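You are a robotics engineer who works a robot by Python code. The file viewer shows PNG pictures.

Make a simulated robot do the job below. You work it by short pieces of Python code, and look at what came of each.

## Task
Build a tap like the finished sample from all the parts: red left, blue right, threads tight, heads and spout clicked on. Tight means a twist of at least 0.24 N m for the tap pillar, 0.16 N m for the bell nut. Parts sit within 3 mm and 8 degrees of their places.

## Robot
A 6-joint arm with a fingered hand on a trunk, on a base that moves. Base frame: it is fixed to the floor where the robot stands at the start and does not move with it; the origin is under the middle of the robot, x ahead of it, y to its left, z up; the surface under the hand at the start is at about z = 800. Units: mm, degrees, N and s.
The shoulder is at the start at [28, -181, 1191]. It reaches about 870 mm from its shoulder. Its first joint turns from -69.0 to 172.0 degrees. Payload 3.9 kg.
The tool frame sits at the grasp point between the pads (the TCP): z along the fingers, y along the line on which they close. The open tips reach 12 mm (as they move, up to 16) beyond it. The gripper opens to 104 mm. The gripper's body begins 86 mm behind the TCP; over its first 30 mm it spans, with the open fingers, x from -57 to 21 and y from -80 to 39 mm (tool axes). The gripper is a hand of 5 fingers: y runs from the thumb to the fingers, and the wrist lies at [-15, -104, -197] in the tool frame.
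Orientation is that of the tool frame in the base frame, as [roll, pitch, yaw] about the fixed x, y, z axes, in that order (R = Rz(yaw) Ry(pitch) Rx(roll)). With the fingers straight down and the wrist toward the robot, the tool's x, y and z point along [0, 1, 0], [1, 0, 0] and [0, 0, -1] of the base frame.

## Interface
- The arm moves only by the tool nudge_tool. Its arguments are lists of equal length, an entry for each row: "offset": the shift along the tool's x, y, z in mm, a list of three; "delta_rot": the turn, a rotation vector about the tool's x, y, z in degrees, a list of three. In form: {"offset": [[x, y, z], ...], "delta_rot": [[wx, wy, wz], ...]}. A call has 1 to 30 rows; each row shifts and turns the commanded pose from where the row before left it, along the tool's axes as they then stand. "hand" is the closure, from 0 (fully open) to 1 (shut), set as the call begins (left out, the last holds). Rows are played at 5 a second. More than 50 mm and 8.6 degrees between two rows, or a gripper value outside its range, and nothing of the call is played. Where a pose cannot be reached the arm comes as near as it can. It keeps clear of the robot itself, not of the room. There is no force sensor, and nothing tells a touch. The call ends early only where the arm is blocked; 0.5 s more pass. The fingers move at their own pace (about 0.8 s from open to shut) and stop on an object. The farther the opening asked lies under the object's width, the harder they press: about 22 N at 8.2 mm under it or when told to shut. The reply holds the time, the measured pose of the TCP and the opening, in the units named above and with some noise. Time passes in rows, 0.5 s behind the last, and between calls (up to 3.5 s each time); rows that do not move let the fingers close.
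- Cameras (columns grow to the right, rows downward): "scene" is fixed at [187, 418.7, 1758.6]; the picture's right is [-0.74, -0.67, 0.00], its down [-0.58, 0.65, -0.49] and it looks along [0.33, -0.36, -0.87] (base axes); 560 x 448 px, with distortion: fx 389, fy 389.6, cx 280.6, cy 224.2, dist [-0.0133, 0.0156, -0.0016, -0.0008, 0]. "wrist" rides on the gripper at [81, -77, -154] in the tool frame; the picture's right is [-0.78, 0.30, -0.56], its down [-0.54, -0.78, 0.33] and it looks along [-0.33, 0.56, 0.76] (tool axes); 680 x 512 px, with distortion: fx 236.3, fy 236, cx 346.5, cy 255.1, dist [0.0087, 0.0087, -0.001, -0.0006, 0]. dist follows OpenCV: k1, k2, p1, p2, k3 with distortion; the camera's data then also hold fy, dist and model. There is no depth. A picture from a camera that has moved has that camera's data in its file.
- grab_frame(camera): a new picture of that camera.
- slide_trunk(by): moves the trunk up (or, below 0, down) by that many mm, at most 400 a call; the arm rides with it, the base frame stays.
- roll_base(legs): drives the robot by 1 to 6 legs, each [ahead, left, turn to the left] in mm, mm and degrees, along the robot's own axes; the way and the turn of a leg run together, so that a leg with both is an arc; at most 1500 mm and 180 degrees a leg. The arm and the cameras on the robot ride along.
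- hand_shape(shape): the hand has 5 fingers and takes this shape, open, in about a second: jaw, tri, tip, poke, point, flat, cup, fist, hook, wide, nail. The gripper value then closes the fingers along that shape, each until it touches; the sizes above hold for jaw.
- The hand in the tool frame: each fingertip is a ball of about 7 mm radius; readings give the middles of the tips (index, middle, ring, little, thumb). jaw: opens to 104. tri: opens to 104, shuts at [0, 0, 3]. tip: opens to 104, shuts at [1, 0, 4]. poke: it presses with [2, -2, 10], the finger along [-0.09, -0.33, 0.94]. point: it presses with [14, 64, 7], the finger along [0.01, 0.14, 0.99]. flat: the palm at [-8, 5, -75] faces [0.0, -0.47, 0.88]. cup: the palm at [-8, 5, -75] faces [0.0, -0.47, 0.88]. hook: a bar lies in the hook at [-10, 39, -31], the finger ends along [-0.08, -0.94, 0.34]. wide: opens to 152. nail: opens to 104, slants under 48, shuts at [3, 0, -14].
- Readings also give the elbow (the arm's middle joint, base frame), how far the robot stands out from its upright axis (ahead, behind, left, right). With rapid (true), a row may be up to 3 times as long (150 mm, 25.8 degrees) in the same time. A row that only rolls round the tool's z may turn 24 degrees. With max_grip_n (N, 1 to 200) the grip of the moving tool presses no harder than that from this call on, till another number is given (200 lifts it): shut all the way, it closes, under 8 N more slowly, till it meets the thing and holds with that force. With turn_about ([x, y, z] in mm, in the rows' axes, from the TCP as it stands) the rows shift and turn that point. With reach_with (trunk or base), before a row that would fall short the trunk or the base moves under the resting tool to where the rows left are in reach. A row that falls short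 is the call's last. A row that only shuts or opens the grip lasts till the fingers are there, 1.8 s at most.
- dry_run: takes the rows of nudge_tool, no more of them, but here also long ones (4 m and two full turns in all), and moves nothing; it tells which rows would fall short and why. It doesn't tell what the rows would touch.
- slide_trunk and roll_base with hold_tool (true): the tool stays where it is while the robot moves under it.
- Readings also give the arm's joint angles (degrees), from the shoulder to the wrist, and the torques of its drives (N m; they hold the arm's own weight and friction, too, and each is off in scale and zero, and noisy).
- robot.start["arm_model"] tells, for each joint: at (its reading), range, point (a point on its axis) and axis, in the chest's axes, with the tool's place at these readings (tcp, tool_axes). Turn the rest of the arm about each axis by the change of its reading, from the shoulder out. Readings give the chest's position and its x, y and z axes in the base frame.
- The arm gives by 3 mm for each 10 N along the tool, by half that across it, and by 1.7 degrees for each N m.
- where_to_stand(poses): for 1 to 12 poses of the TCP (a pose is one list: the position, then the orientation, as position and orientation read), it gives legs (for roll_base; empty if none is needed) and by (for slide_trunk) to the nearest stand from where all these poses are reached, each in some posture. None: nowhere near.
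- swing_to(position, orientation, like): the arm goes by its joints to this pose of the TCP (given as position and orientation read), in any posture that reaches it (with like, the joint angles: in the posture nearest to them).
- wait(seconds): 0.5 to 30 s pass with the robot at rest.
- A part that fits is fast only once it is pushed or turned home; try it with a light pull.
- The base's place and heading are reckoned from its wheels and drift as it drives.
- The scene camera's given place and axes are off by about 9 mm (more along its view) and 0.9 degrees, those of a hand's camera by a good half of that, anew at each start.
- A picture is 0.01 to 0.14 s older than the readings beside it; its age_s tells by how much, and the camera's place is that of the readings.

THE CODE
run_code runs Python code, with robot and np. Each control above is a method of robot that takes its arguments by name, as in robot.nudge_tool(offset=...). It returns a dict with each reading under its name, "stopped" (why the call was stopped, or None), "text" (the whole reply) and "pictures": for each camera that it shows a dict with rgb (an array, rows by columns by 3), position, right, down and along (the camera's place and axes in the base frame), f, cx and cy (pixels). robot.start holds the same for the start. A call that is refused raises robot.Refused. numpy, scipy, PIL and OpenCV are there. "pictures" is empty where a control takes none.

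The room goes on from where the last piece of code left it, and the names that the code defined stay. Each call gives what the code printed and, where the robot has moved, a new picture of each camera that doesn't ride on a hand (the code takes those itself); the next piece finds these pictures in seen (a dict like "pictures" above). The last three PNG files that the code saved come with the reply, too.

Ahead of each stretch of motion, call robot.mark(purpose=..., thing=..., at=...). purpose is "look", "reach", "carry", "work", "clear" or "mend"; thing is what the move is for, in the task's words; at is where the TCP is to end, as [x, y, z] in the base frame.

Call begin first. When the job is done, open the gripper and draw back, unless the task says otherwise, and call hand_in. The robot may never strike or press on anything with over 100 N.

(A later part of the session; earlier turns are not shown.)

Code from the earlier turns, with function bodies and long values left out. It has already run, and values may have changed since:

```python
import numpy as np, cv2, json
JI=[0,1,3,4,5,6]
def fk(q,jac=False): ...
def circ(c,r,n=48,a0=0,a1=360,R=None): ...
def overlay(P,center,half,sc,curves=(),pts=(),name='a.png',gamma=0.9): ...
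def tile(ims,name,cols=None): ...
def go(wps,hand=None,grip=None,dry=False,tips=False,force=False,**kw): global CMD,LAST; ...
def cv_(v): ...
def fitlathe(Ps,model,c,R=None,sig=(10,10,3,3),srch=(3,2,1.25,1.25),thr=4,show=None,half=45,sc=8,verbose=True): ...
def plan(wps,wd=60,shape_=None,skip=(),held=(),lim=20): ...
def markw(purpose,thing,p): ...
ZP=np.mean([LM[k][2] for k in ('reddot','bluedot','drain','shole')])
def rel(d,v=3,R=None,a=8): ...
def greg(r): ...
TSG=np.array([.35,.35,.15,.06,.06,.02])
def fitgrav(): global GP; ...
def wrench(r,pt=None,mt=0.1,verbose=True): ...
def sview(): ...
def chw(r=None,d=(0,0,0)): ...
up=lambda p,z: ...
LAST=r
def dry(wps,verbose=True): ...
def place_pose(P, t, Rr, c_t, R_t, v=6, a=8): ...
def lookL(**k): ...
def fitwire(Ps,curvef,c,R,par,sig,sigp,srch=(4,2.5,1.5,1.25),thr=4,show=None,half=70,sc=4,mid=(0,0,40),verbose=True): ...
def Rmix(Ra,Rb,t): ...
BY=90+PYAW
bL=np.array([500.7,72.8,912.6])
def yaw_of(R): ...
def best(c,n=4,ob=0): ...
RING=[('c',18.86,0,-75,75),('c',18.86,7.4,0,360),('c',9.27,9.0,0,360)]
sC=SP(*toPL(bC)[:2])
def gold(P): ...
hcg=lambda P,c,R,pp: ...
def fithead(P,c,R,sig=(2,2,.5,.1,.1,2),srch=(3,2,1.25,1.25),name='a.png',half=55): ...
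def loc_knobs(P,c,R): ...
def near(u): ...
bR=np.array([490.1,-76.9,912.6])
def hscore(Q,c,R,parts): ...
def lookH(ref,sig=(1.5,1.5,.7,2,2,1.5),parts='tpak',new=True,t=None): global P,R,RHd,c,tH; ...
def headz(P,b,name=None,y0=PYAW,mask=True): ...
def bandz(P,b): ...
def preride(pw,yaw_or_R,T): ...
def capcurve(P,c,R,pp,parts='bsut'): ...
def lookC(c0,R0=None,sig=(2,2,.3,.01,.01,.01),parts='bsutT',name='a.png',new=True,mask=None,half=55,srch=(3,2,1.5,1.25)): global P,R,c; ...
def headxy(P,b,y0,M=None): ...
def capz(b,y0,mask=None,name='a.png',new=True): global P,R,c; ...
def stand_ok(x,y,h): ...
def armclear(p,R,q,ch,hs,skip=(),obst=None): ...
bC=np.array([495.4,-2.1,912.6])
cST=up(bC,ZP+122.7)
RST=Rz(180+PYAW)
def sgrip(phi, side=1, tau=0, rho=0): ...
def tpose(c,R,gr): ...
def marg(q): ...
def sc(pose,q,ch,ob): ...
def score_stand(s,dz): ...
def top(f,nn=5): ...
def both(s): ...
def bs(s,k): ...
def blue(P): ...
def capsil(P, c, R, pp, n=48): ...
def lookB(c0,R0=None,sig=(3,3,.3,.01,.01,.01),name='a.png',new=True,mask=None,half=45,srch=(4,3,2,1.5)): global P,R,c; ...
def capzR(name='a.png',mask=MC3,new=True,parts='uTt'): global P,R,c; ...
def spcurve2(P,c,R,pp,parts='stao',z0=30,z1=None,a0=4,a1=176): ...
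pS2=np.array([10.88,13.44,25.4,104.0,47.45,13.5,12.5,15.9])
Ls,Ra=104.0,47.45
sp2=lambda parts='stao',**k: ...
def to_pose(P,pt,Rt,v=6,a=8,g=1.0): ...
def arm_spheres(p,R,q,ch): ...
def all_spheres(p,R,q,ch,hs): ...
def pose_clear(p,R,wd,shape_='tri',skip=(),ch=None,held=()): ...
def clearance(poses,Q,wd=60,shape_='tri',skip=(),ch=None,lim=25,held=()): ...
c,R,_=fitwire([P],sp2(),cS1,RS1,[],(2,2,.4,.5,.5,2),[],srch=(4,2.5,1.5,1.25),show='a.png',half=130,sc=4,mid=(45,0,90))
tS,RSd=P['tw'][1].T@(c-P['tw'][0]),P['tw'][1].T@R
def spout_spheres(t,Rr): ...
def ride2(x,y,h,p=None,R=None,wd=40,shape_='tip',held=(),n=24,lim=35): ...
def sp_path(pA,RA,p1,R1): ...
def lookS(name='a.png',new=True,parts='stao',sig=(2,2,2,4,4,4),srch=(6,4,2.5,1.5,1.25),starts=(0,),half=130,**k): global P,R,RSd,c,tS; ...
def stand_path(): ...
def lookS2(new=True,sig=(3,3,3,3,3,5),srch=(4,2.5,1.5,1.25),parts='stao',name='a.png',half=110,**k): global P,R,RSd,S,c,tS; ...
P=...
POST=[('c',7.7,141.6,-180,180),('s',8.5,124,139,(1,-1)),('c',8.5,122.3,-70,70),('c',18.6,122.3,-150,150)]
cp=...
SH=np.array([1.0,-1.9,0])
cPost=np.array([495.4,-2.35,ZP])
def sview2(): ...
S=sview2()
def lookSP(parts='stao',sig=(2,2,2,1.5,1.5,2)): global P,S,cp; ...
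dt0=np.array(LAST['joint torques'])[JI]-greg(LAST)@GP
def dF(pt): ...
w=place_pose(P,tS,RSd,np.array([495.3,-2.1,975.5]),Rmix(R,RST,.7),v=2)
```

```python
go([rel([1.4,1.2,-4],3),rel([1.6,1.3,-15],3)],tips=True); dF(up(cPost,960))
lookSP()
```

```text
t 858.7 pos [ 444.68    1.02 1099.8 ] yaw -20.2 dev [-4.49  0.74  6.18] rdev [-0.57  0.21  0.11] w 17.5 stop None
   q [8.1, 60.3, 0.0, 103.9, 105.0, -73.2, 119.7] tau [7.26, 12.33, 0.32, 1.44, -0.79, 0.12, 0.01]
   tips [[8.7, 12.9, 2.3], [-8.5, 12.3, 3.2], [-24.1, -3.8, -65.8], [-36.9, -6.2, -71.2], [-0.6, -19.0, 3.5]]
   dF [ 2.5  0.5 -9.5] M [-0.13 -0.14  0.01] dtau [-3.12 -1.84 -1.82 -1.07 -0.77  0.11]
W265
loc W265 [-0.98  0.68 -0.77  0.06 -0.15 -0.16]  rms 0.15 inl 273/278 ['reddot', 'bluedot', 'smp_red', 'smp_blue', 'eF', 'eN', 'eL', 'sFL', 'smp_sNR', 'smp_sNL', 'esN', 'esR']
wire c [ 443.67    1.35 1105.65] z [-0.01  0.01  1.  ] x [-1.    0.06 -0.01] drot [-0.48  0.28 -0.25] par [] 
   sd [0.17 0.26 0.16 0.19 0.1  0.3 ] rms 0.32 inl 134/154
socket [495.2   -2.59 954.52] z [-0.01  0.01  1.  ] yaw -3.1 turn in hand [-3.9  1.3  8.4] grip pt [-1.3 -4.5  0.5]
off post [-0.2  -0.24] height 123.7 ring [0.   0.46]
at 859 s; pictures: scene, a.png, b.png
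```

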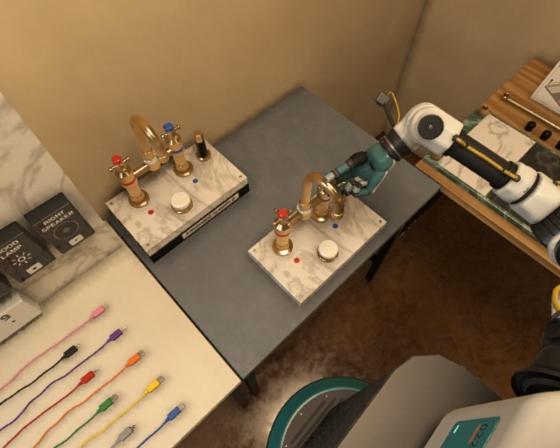

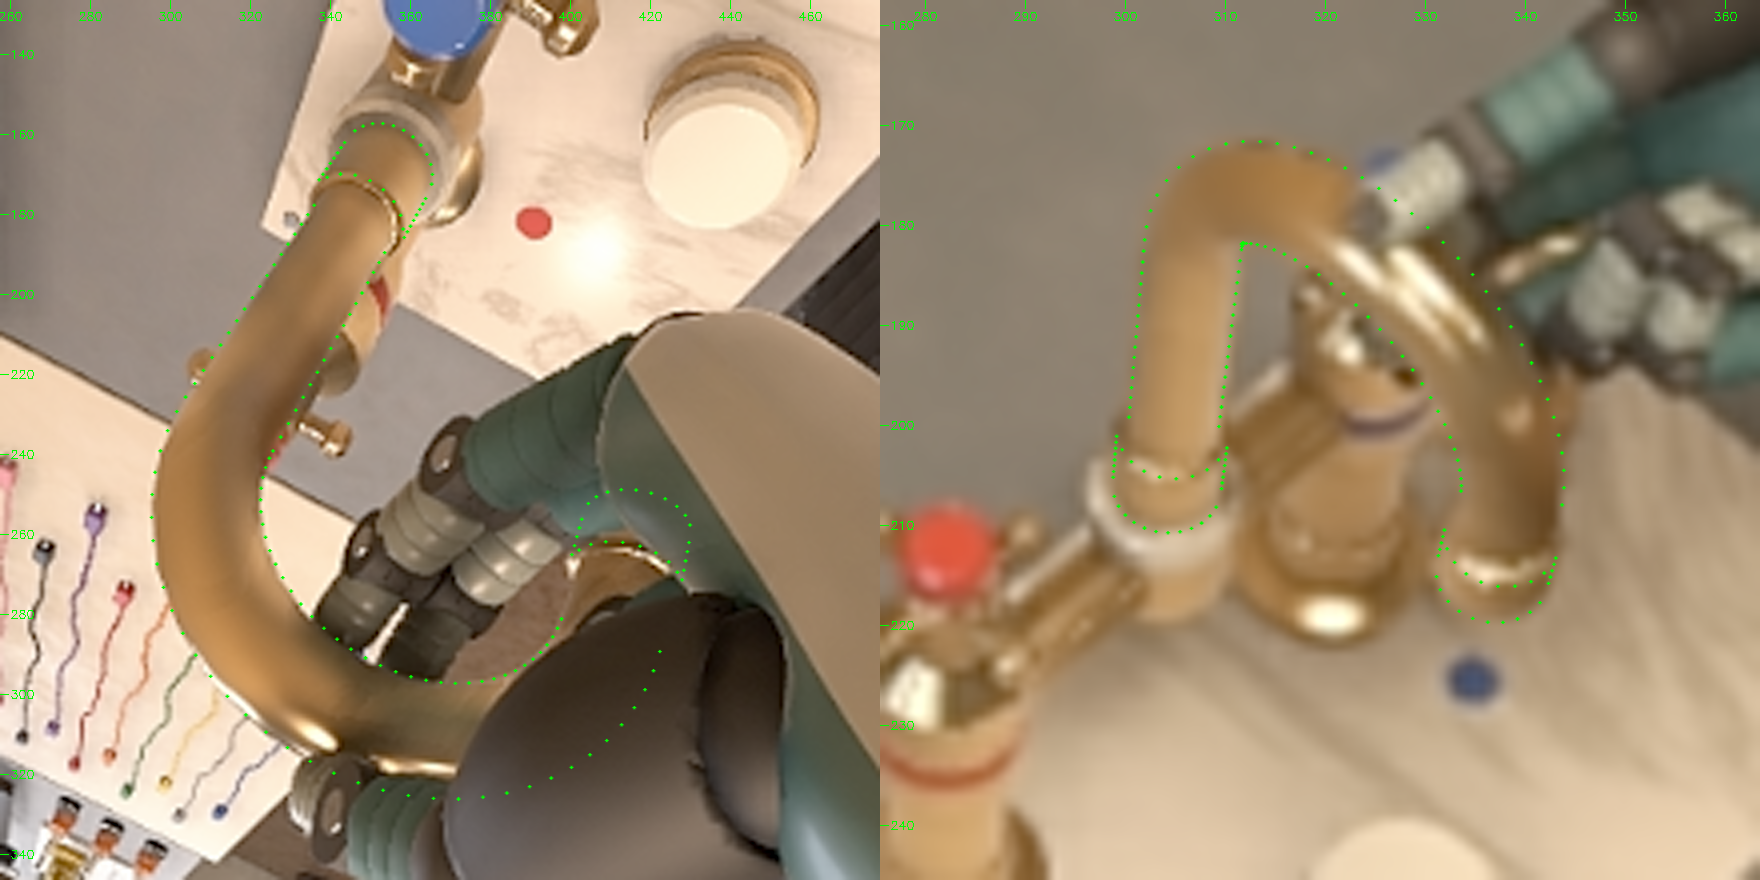

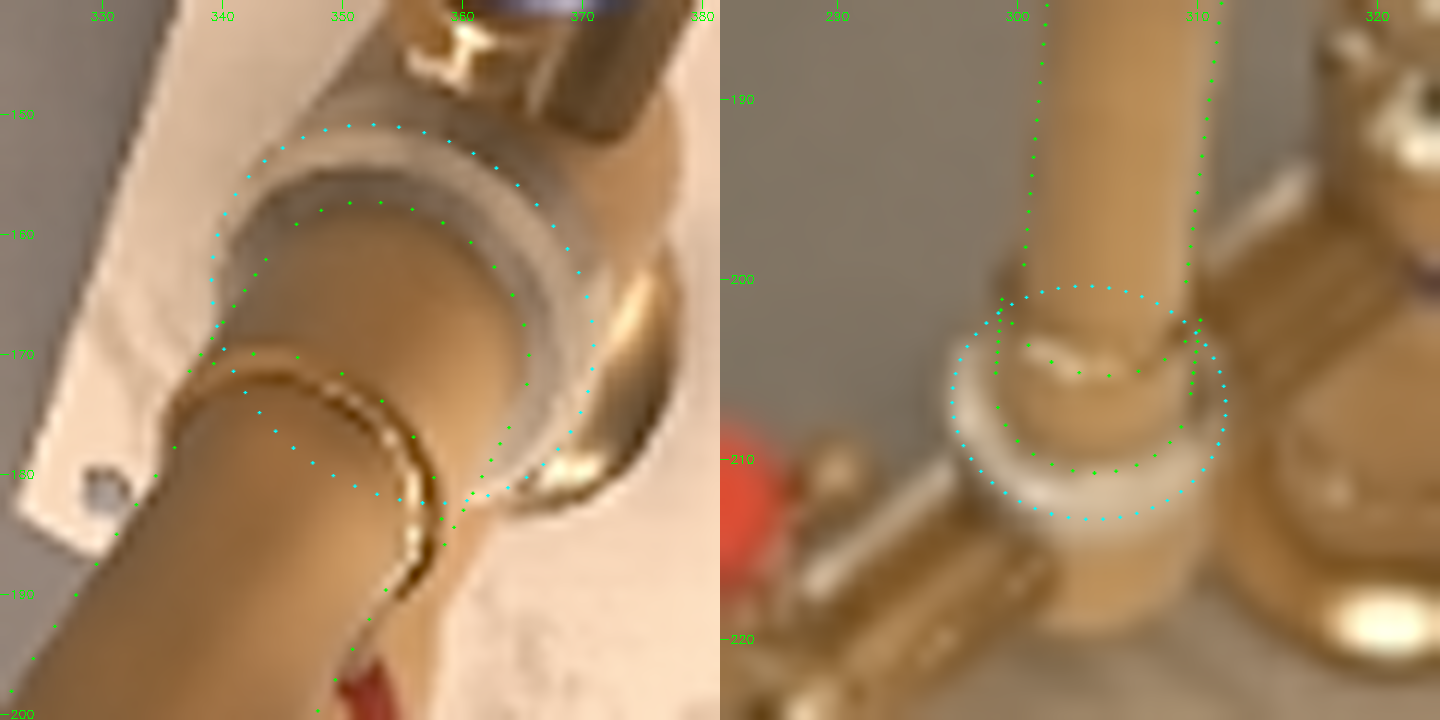

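```python
go([rel([1.6,0,-8],2.7),(None,1)],tips=True); dF(up(cPost,960))
lookSP()
```

```text
t 860.0 pos [ 445.38   -1.51 1097.3 ] yaw -20.2 dev [-5.39 -1.79 11.68] rdev [-0.45 -0.04  0.12] w 15.8 stop None
   q [8.5, 59.2, 0.0, 103.1, 104.3, -73.8, 119.1] tau [3.38, 10.45, 0.26, -0.17, -2.11, -0.74, 0.15]
   tips [[8.0, 9.5, 2.0], [-9.2, 9.0, 2.2], [-24.1, -3.8, -65.8], [-36.9, -6.2, -71.2], [-1.7, -23.1, 3.5]]
   dF [  5.1   0.9 -19.7] M [-0.32 -0.25  0.02] dtau [-7.1  -3.63 -3.55 -2.4  -1.62  0.25]
W266
loc W266 [ 0.07  0.36 -0.76  0.1  -0.06 -0.15]  rms 0.13 inl 261/268 ['reddot', 'bluedot', 'smp_red', 'smp_blue', 'eF', 'eN', 'eL', 'sFL', 'smp_sNR', 'smp_sNL', 'esN', 'esR']
wire c [ 443.82    1.3  1105.58] z [-0.01  0.01  1.  ] x [-1.    0.05 -0.01] drot [-0.12  0.18  0.1 ] par [] 
   sd [0.17 0.26 0.15 0.18 0.1  0.28] rms 0.31 inl 129/151
socket [495.4   -2.55 954.46] z [-0.01  0.01  1.  ] yaw -3.0 turn in hand [-3.8  1.2  8.5] grip pt [-1.8 -7.5  0.5]
off post [ 0.  -0.2] height 123.7 ring [0.5  0.56]
at 860 s; pictures: scene, a.png, b.png
```

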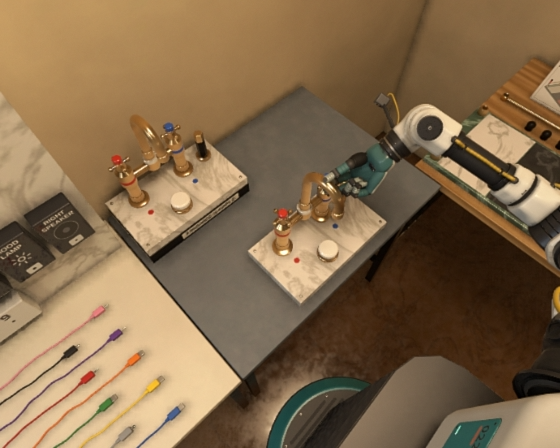

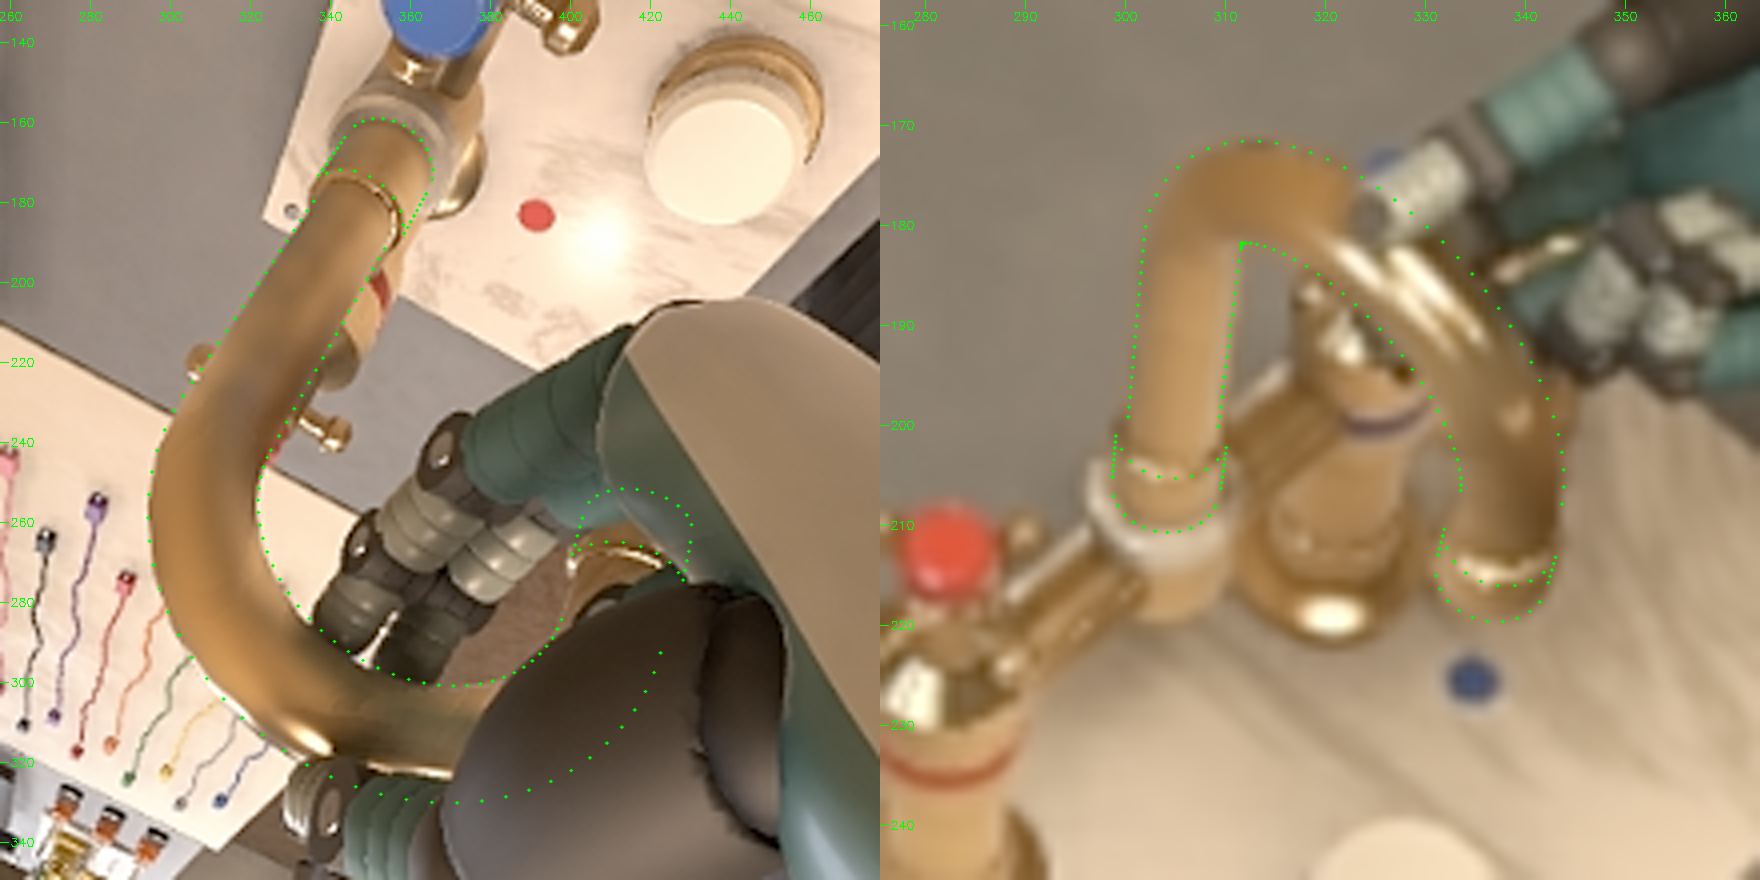

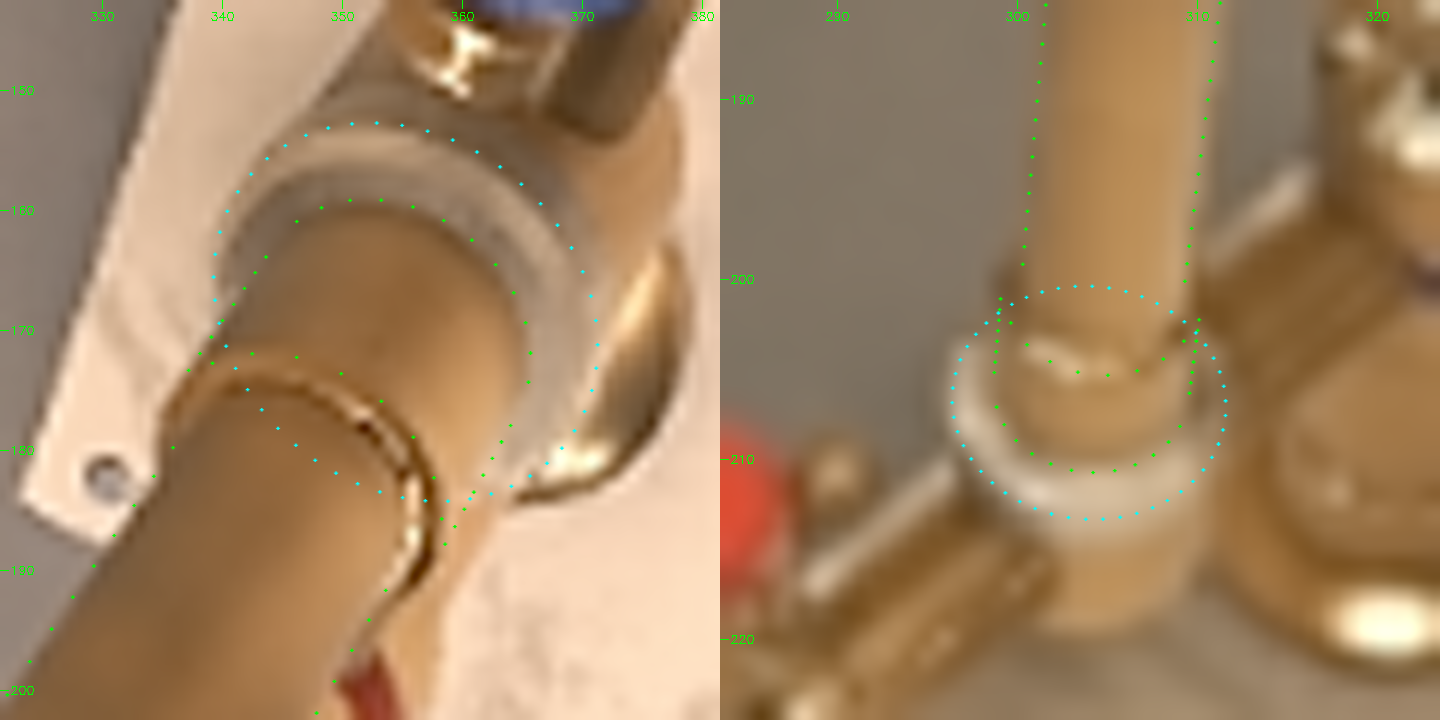

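```python
go([rel([-2.2,0,20],4),(None,1)],tips=True); dF(up(cPost,960))
lookSP(); bandz(P,bR); bandz(P,bL)
```

```text
t 862.7 pos [ 445.69   -1.12 1108.4 ] yaw -20.2 dev [-2.88 -1.4   2.78] rdev [-0.88  0.54  0.08] w 18.1 stop None
   q [8.2, 61.8, 0.0, 105.2, 105.8, -72.8, 121.2] tau [10.23, 13.95, 0.3, 3.64, 0.55, 0.84, -0.13]
   tips [[7.4, 14.2, 3.4], [-9.3, 14.4, 2.4], [-24.1, -3.8, -65.8], [-36.9, -6.2, -71.2], [-0.7, -16.6, 2.2]]
   dF [-0.4  0.9  0.4] M [-0.05 -0.03  0.  ] dtau [-0.09 -0.29  0.56  0.3  -0.06 -0.03]
W267
loc W267 [-0.88  1.21 -0.21 -0.13 -0.1  -0.17]  rms 0.13 inl 275/278 ['reddot', 'bluedot', 'smp_red', 'smp_blue', 'eF', 'eN', 'eL', 'sFL', 'smp_sNR', 'smp_sNL', 'esN', 'esR']
wire c [ 443.64    3.22 1114.94] z [-0.    0.03  1.  ] x [-1.    0.04 -0.  ] drot [-0.81 -0.09  0.8 ] par [] 
   sd [0.23 0.27 0.21 0.21 0.13 0.27] rms 0.23 inl 113/135
socket [494.35  -3.47 963.62] z [-0.    0.03  1.  ] yaw -2.4 turn in hand [-3.   1.4  9.3] grip pt [-2.7 -5.2  1.5]
off post [-1.05 -1.12] height 132.8 ring [-0.    0.58]
nut z 111.19 [-0.47  0.22]
nut z 111.28 [ 0.18 -0.01]
at 863 s; pictures: scene, a.png, b.png
```

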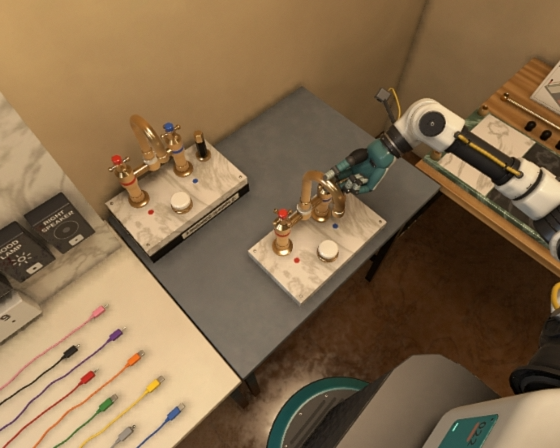

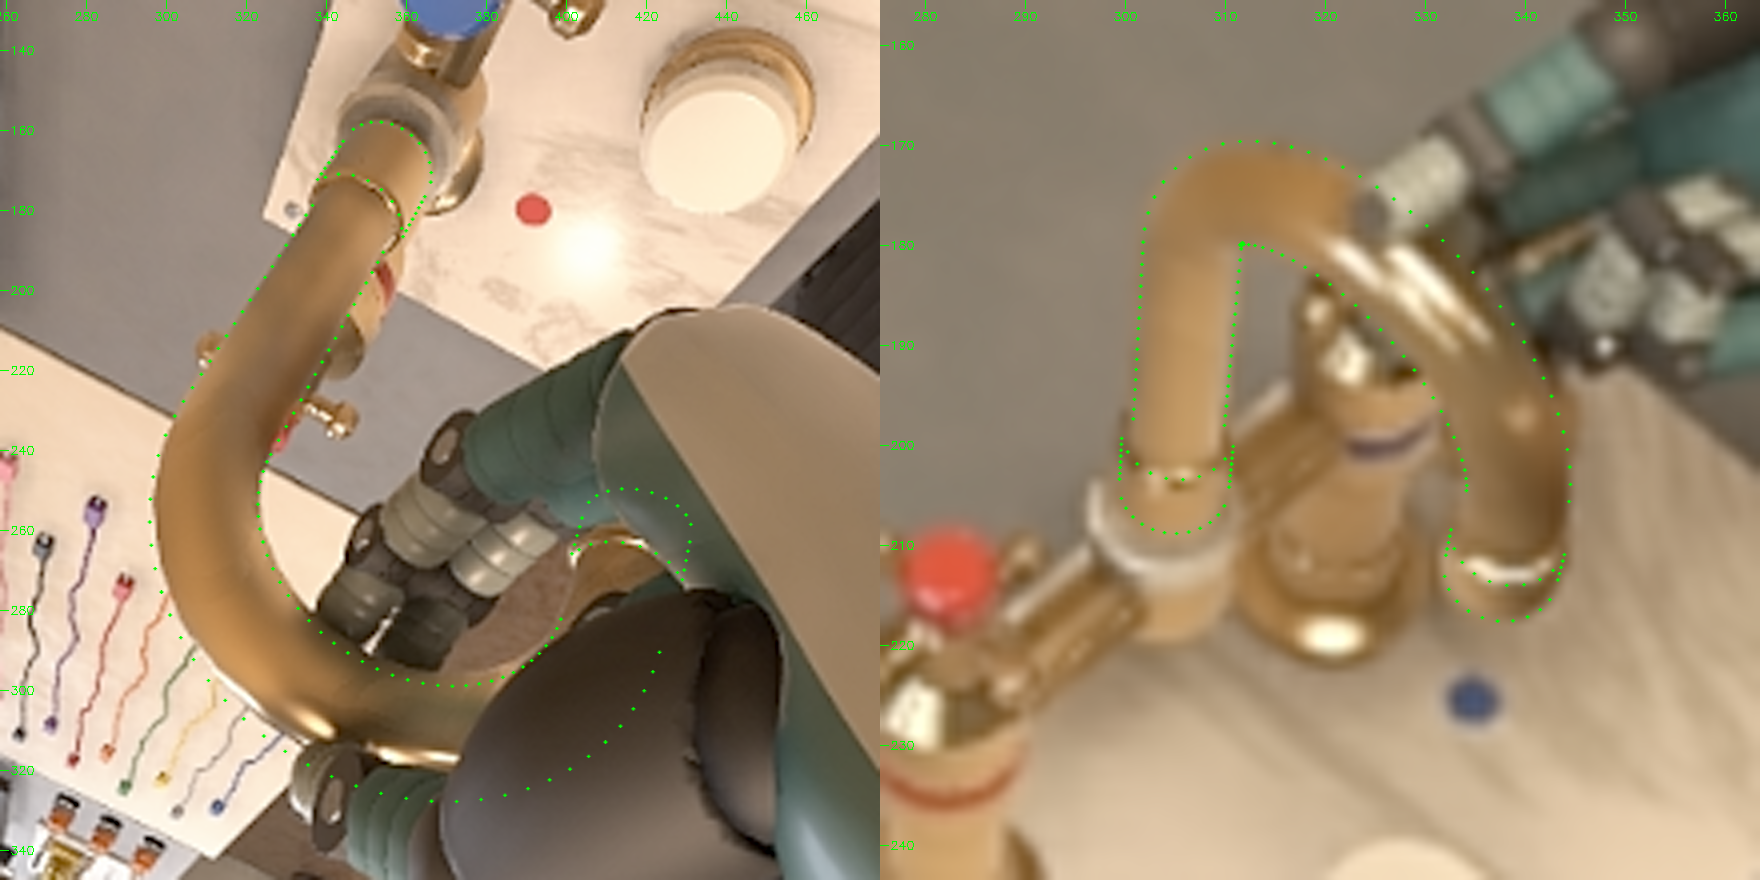

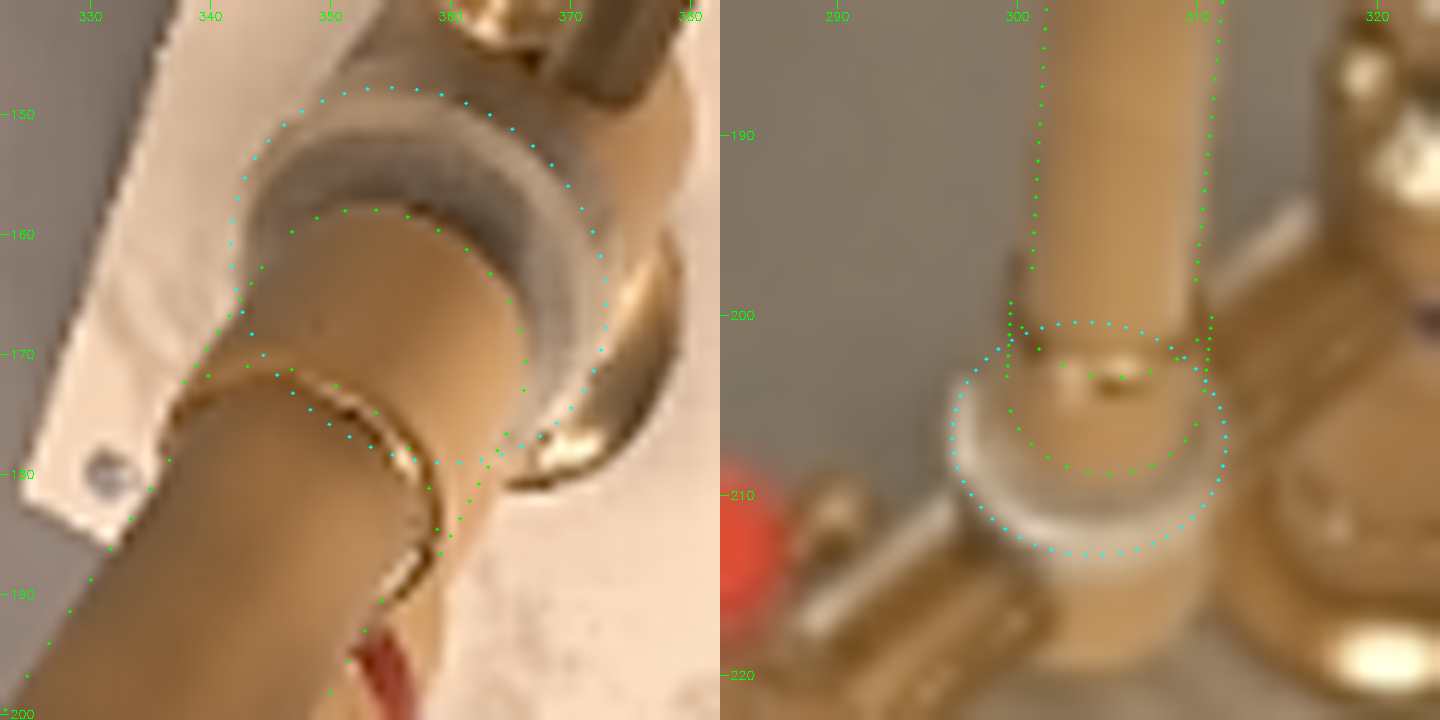

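```python
for v in ('W231','W232','W233'):
    headz(cv_(v),bL,y0=BY)
g=np.array([Ra+3.3,0,Ls+Ra])
def spz(v,z0,show=None,ctr=None,R0=RST,parts='stao'):
    P=cv_(v); ctr=cPost if ctr is None else ctr
    c,R,_=fitwire([P],sp2(parts),up(ctr,ctr[2]+z0),R0,[],(.25,.25,3,1,1,2),[],srch=(4,3,2,1.5,1.25),verbose=False,show=show,half=110,sc=4,mid=(45,0,80))
    print(v,'z %.2f'%(c[2]-ctr[2]),(c-ctr)[:2],'axis',R[:,2].round(3),'yaw %.1f'%(yaw_of(R)-180),'grip pt',(P['tw'][1].T@(c+R@g-P['tw'][0])).round(1)); return c,R
for v,z0 in (('W264',134),('W265',123),('W266',123),('W267',130)): spz(v,z0,'a.png' if v=='W266' else None)
vs=best(up(sC,sC[2]+122),8)
tile([overlay(cv_(v),up(sC,sC[2]+122),24,10,[circ(up(sC,sC[2]+122.7),13.44,24),circ(up(sC,sC[2]+112.6),18.86,24)],name=None,gamma=.7) for v in vs[:6]],'b.png',3);
```

```text
head z 138.82 yaw 85.6 [-0.08 -0.11] [-0.01 -0.01  1.  ] nut [-0.71 -0.75] [(684, np.float64(138.8)), (677, np.float64(139.4)), (637, np.float64(139.2)), (558, np.float64(138.7))]
head z 139.50 yaw 84.8 [0.03 0.03] [-0.    0.01  1.  ] nut [-0.72 -0.57] [(713, np.float64(139.5)), (627, np.float64(139.7)), (603, np.float64(139.6)), (560, np.float64(140.2))]
head z 139.41 yaw 84.3 [0.01 0.04] [-0.01  0.    1.  ] nut [-0.25 -0.42] [(725, np.float64(139.4)), (647, np.float64(139.1)), (626, np.float64(139.1)), (522, np.float64(140.1))]
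W264 z 133.41 [-0.27  0.01] axis [-0.01  0.02  1.  ] yaw -2.8 grip pt [-2.3 -0.8  3.1]
W265 z 123.00 [-0.01 -0.05] axis [-0.01  0.02  1.  ] yaw -3.6 grip pt [-2.2 -3.8  2.8]
W266 z 123.17 [0.07 0.05] axis [-0.01  0.02  1.  ] yaw -3.7 grip pt [-2.6 -7.   3.2]
W267 z 129.65 [-0.38  0.19] axis [-0.    0.03  1.  ] yaw -2.2 grip pt [-3.  -2.   3.2]
[(np.float64(1.63), 'W128', 371), (np.float64(1.44), 'W102', 456), (np.float64(1.31), 'W36', 489), (np.float64(1.21), 'W3', 335), (np.float64(1.18), 'W159', 348), (np.float64(1.16), 'W65', 582), (np.float64(1.12), 'W108', 580), (np.float64(1.1), 'W199', 604)]
at 863 s; pictures: a.png, b.png
```

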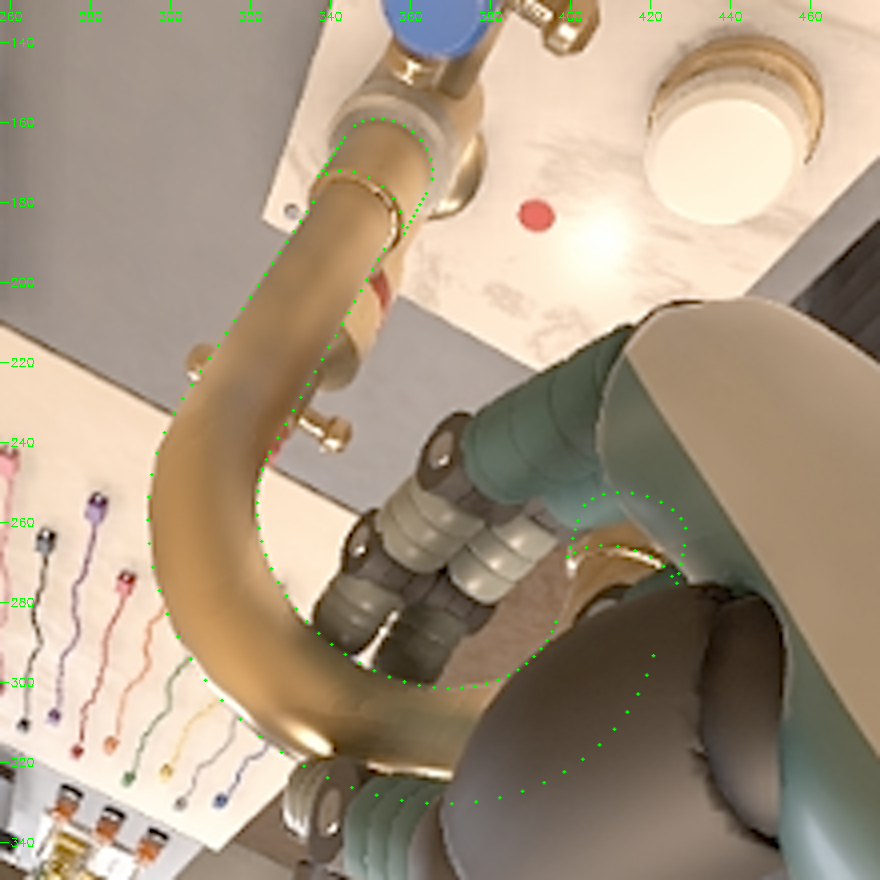

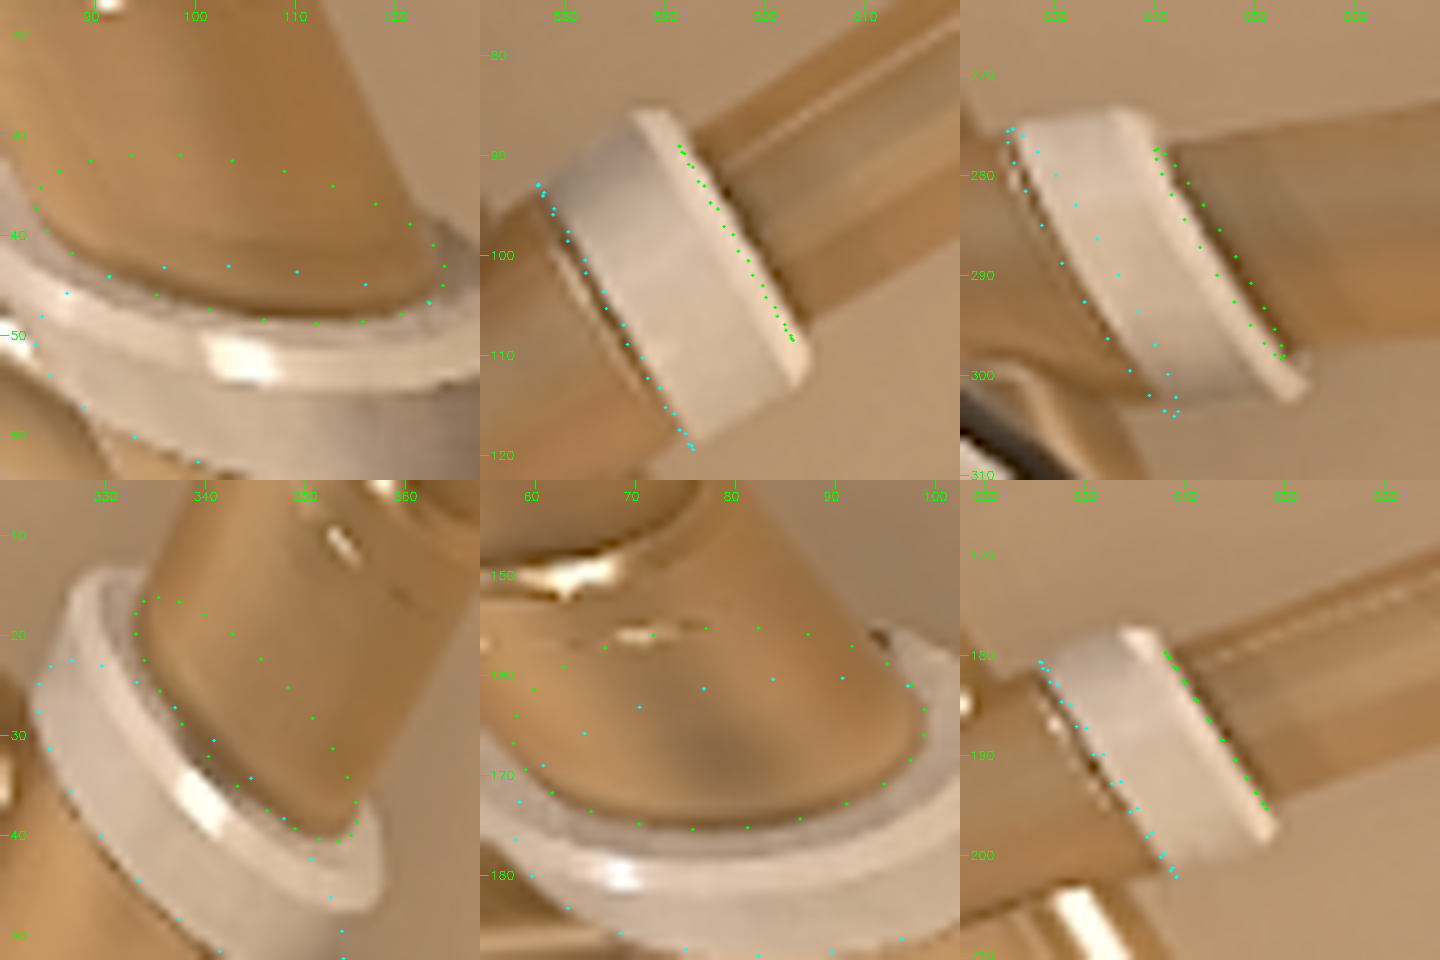

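```python
markw('mend','spout',cST-RST@RSd.T@tS)
SH=np.array([0.5,-0.8,0])
c,R=spz('W267',130); P=cv_('W267'); tS,RSd=P['tw'][1].T@(c-P['tw'][0]),P['tw'][1].T@R
go([rel([0.3,-0.6,16],5)],tips=True); dF(up(cPost,975))
lookSP(); rv,s=lookS(None,new=False,sig=(1,1,1,1,1,1),srch=(2,1.5,1.25)); print('wrist only',c-up(cPost,0),R[:,2].round(3))
```

```text
W267 z 129.65 [-0.38  0.19] axis [-0.    0.03  1.  ] yaw -2.2 grip pt [-3.  -2.   3.2]
t 864.1 pos [ 445.44   -0.01 1125.2 ] yaw -20.2 dev [-3.43  0.31  3.58] rdev [-0.91  0.44  0.08] w 17.5 stop None
   q [9.2, 63.6, 0.0, 105.9, 107.4, -72.8, 122.5] tau [11.14, 13.22, 0.27, 2.75, 0.2, 0.79, -0.07]
   tips [[7.4, 12.8, 3.5], [-9.2, 12.6, 2.8], [-24.1, -3.8, -65.8], [-36.9, -6.2, -71.2], [-1.0, -18.7, 3.3]]
   dF [ 0.1  0.2 -0.6] M [-0.02  0.03  0.  ] dtau [ 0.79 -1.14 -0.09 -0.04 -0.12  0.03]
W268
loc W268 [-0.3   1.19 -0.8  -0.04 -0.11 -0.12]  rms 0.12 inl 271/274 ['reddot', 'bluedot', 'smp_red', 'smp_blue', 'eF', 'eN', 'eL', 'sFL', 'smp_sNR', 'smp_sNL', 'esN', 'esR']
wire c [ 444.64    2.71 1129.94] z [-0.01  0.03  1.  ] x [-1.    0.03 -0.01] drot [ 0.28 -0.66  0.71] par [] 
   sd [0.16 0.26 0.16 0.18 0.1  0.27] rms 0.27 inl 127/154
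socket [497.04  -2.62 979.15] z [-0.01  0.03  1.  ] yaw -1.4 turn in hand [-3.2  2.2 10.2] grip pt [-2.2 -3.7  1.6]
off post [ 1.64 -0.27] height 148.4 ring [0.19 0.64]
wire c [ 444.77    3.11 1129.39] z [-0.01  0.03  1.  ] x [-1.    0.02 -0.01] drot [-0.09 -0.02  0.44] par [] 
   sd [0.16 0.63 0.28 0.27 0.1  0.61] rms 0.26 inl 62/74
score [68] socket [497.28  -2.07 978.63] z [-0.01  0.03  1.  ] turn in hand [-3.1  2.2 10.6] grip pt [-2.2 -3.2  2. ]
wrist only [  1.88   0.28 978.63] [-0.01  0.03  1.  ]
at 864 s; pictures: scene, a.png, b.png
```

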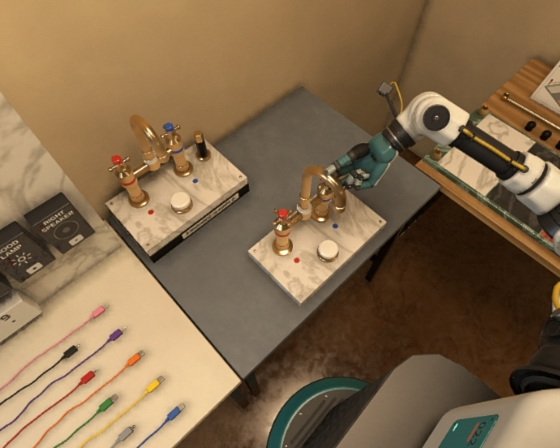

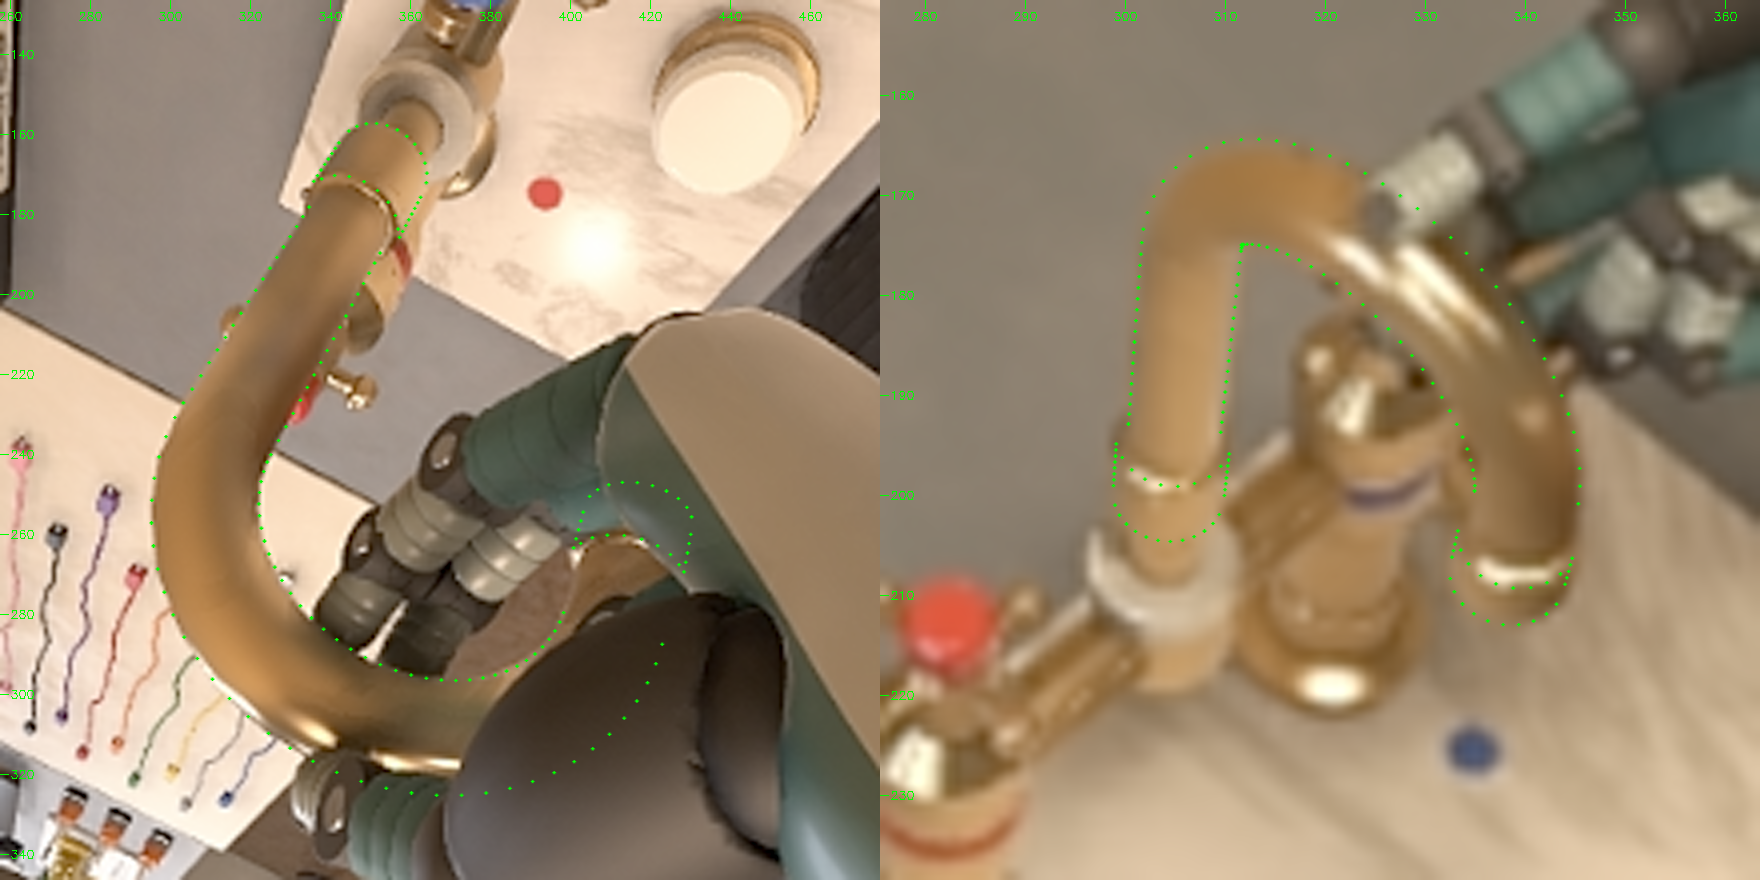

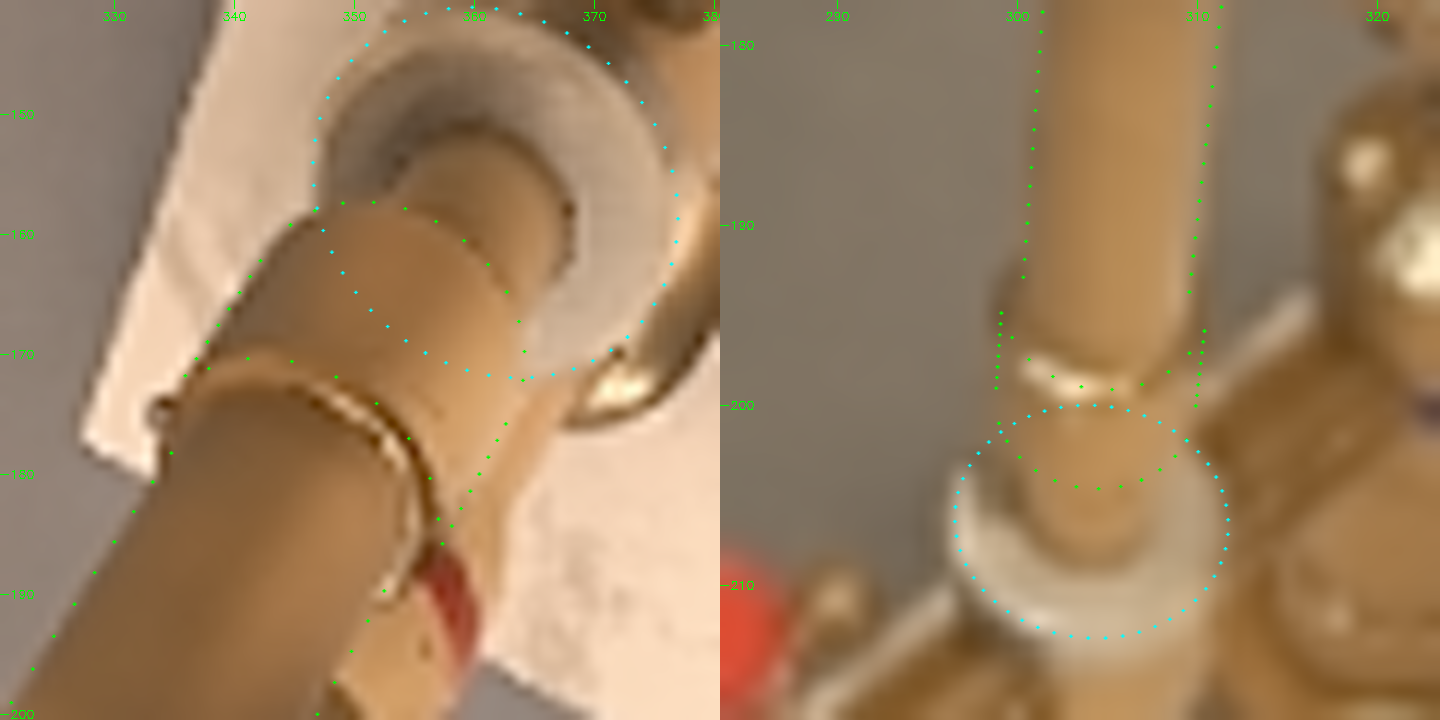

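```python
w=place_pose(P,tS,RSd,np.array([495.3,-2.2,976.0]),RST,v=2,a=1.5); go([w],tips=True)
lookSP(); rv,s=lookS(None,new=False,sig=(1,1,1,1,1,1),srch=(2,1.5,1.25)); print('wrist only',c-up(cPost,0),R[:,2].round(3),yaw_of(R)-180); dF(up(cPost,975))
```

```text
t 865.2 pos [ 446.41   -0.65 1122.9 ] yaw -22.9 dev [-2.18  1.61  3.32] rdev [-0.88  0.49  0.25] w 17.5 stop None
   q [6.7, 65.6, 0.0, 106.6, 109.4, -68.6, 123.6] tau [9.89, 14.37, 0.24, 3.02, 0.34, 0.89, -0.12]
   tips [[7.4, 12.8, 3.5], [-9.2, 12.6, 2.8], [-24.1, -3.8, -65.8], [-36.9, -6.2, -71.2], [-1.0, -18.7, 3.3]]
W269
loc W269 [-0.5   1.22 -0.53 -0.1  -0.1  -0.2 ]  rms 0.12 inl 262/268 ['reddot', 'bluedot', 'smp_red', 'smp_blue', 'eF', 'eN', 'eL', 'smp_sNR', 'smp_sNL', 'esN', 'esR']
wire c [ 444.61    1.03 1127.65] z [-0.    0.01  1.  ] x [-1.    0.05 -0.  ] drot [-0.4  -0.01  0.61] par [] 
   sd [0.18 0.23 0.17 0.18 0.1  0.33] rms 0.20 inl 132/156
socket [495.41  -2.56 976.26] z [-0.    0.01  1.  ] yaw -2.9 turn in hand [-2.7  2.3 11.2] grip pt [-2.3 -3.6  1.8]
off post [ 0.01 -0.21] height 145.5 ring [0.14 0.6 ]
wire c [ 444.68    1.27 1127.51] z [-0.    0.01  1.  ] x [-1.    0.05 -0.  ] drot [-0.02 -0.    0.  ] par [] 
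   sd [0.19 0.65 0.31 0.26 0.1  0.73] rms 0.23 inl 66/74
score [66] socket [495.5   -2.36 976.12] z [-0.    0.01  1.  ] turn in hand [-2.7  2.3 11.2] grip pt [-2.3 -3.5  2. ]
wrist only [  0.1   -0.01 976.12] [-0.    0.01  1.  ] -2.884509601641895
   dF [ 0.   0.6 -0.2] M [-0.04 -0.02  0.  ] dtau [-0.18 -0.21  0.34  0.1  -0.03 -0.02]
at 865 s; pictures: scene, a.png, b.png
```

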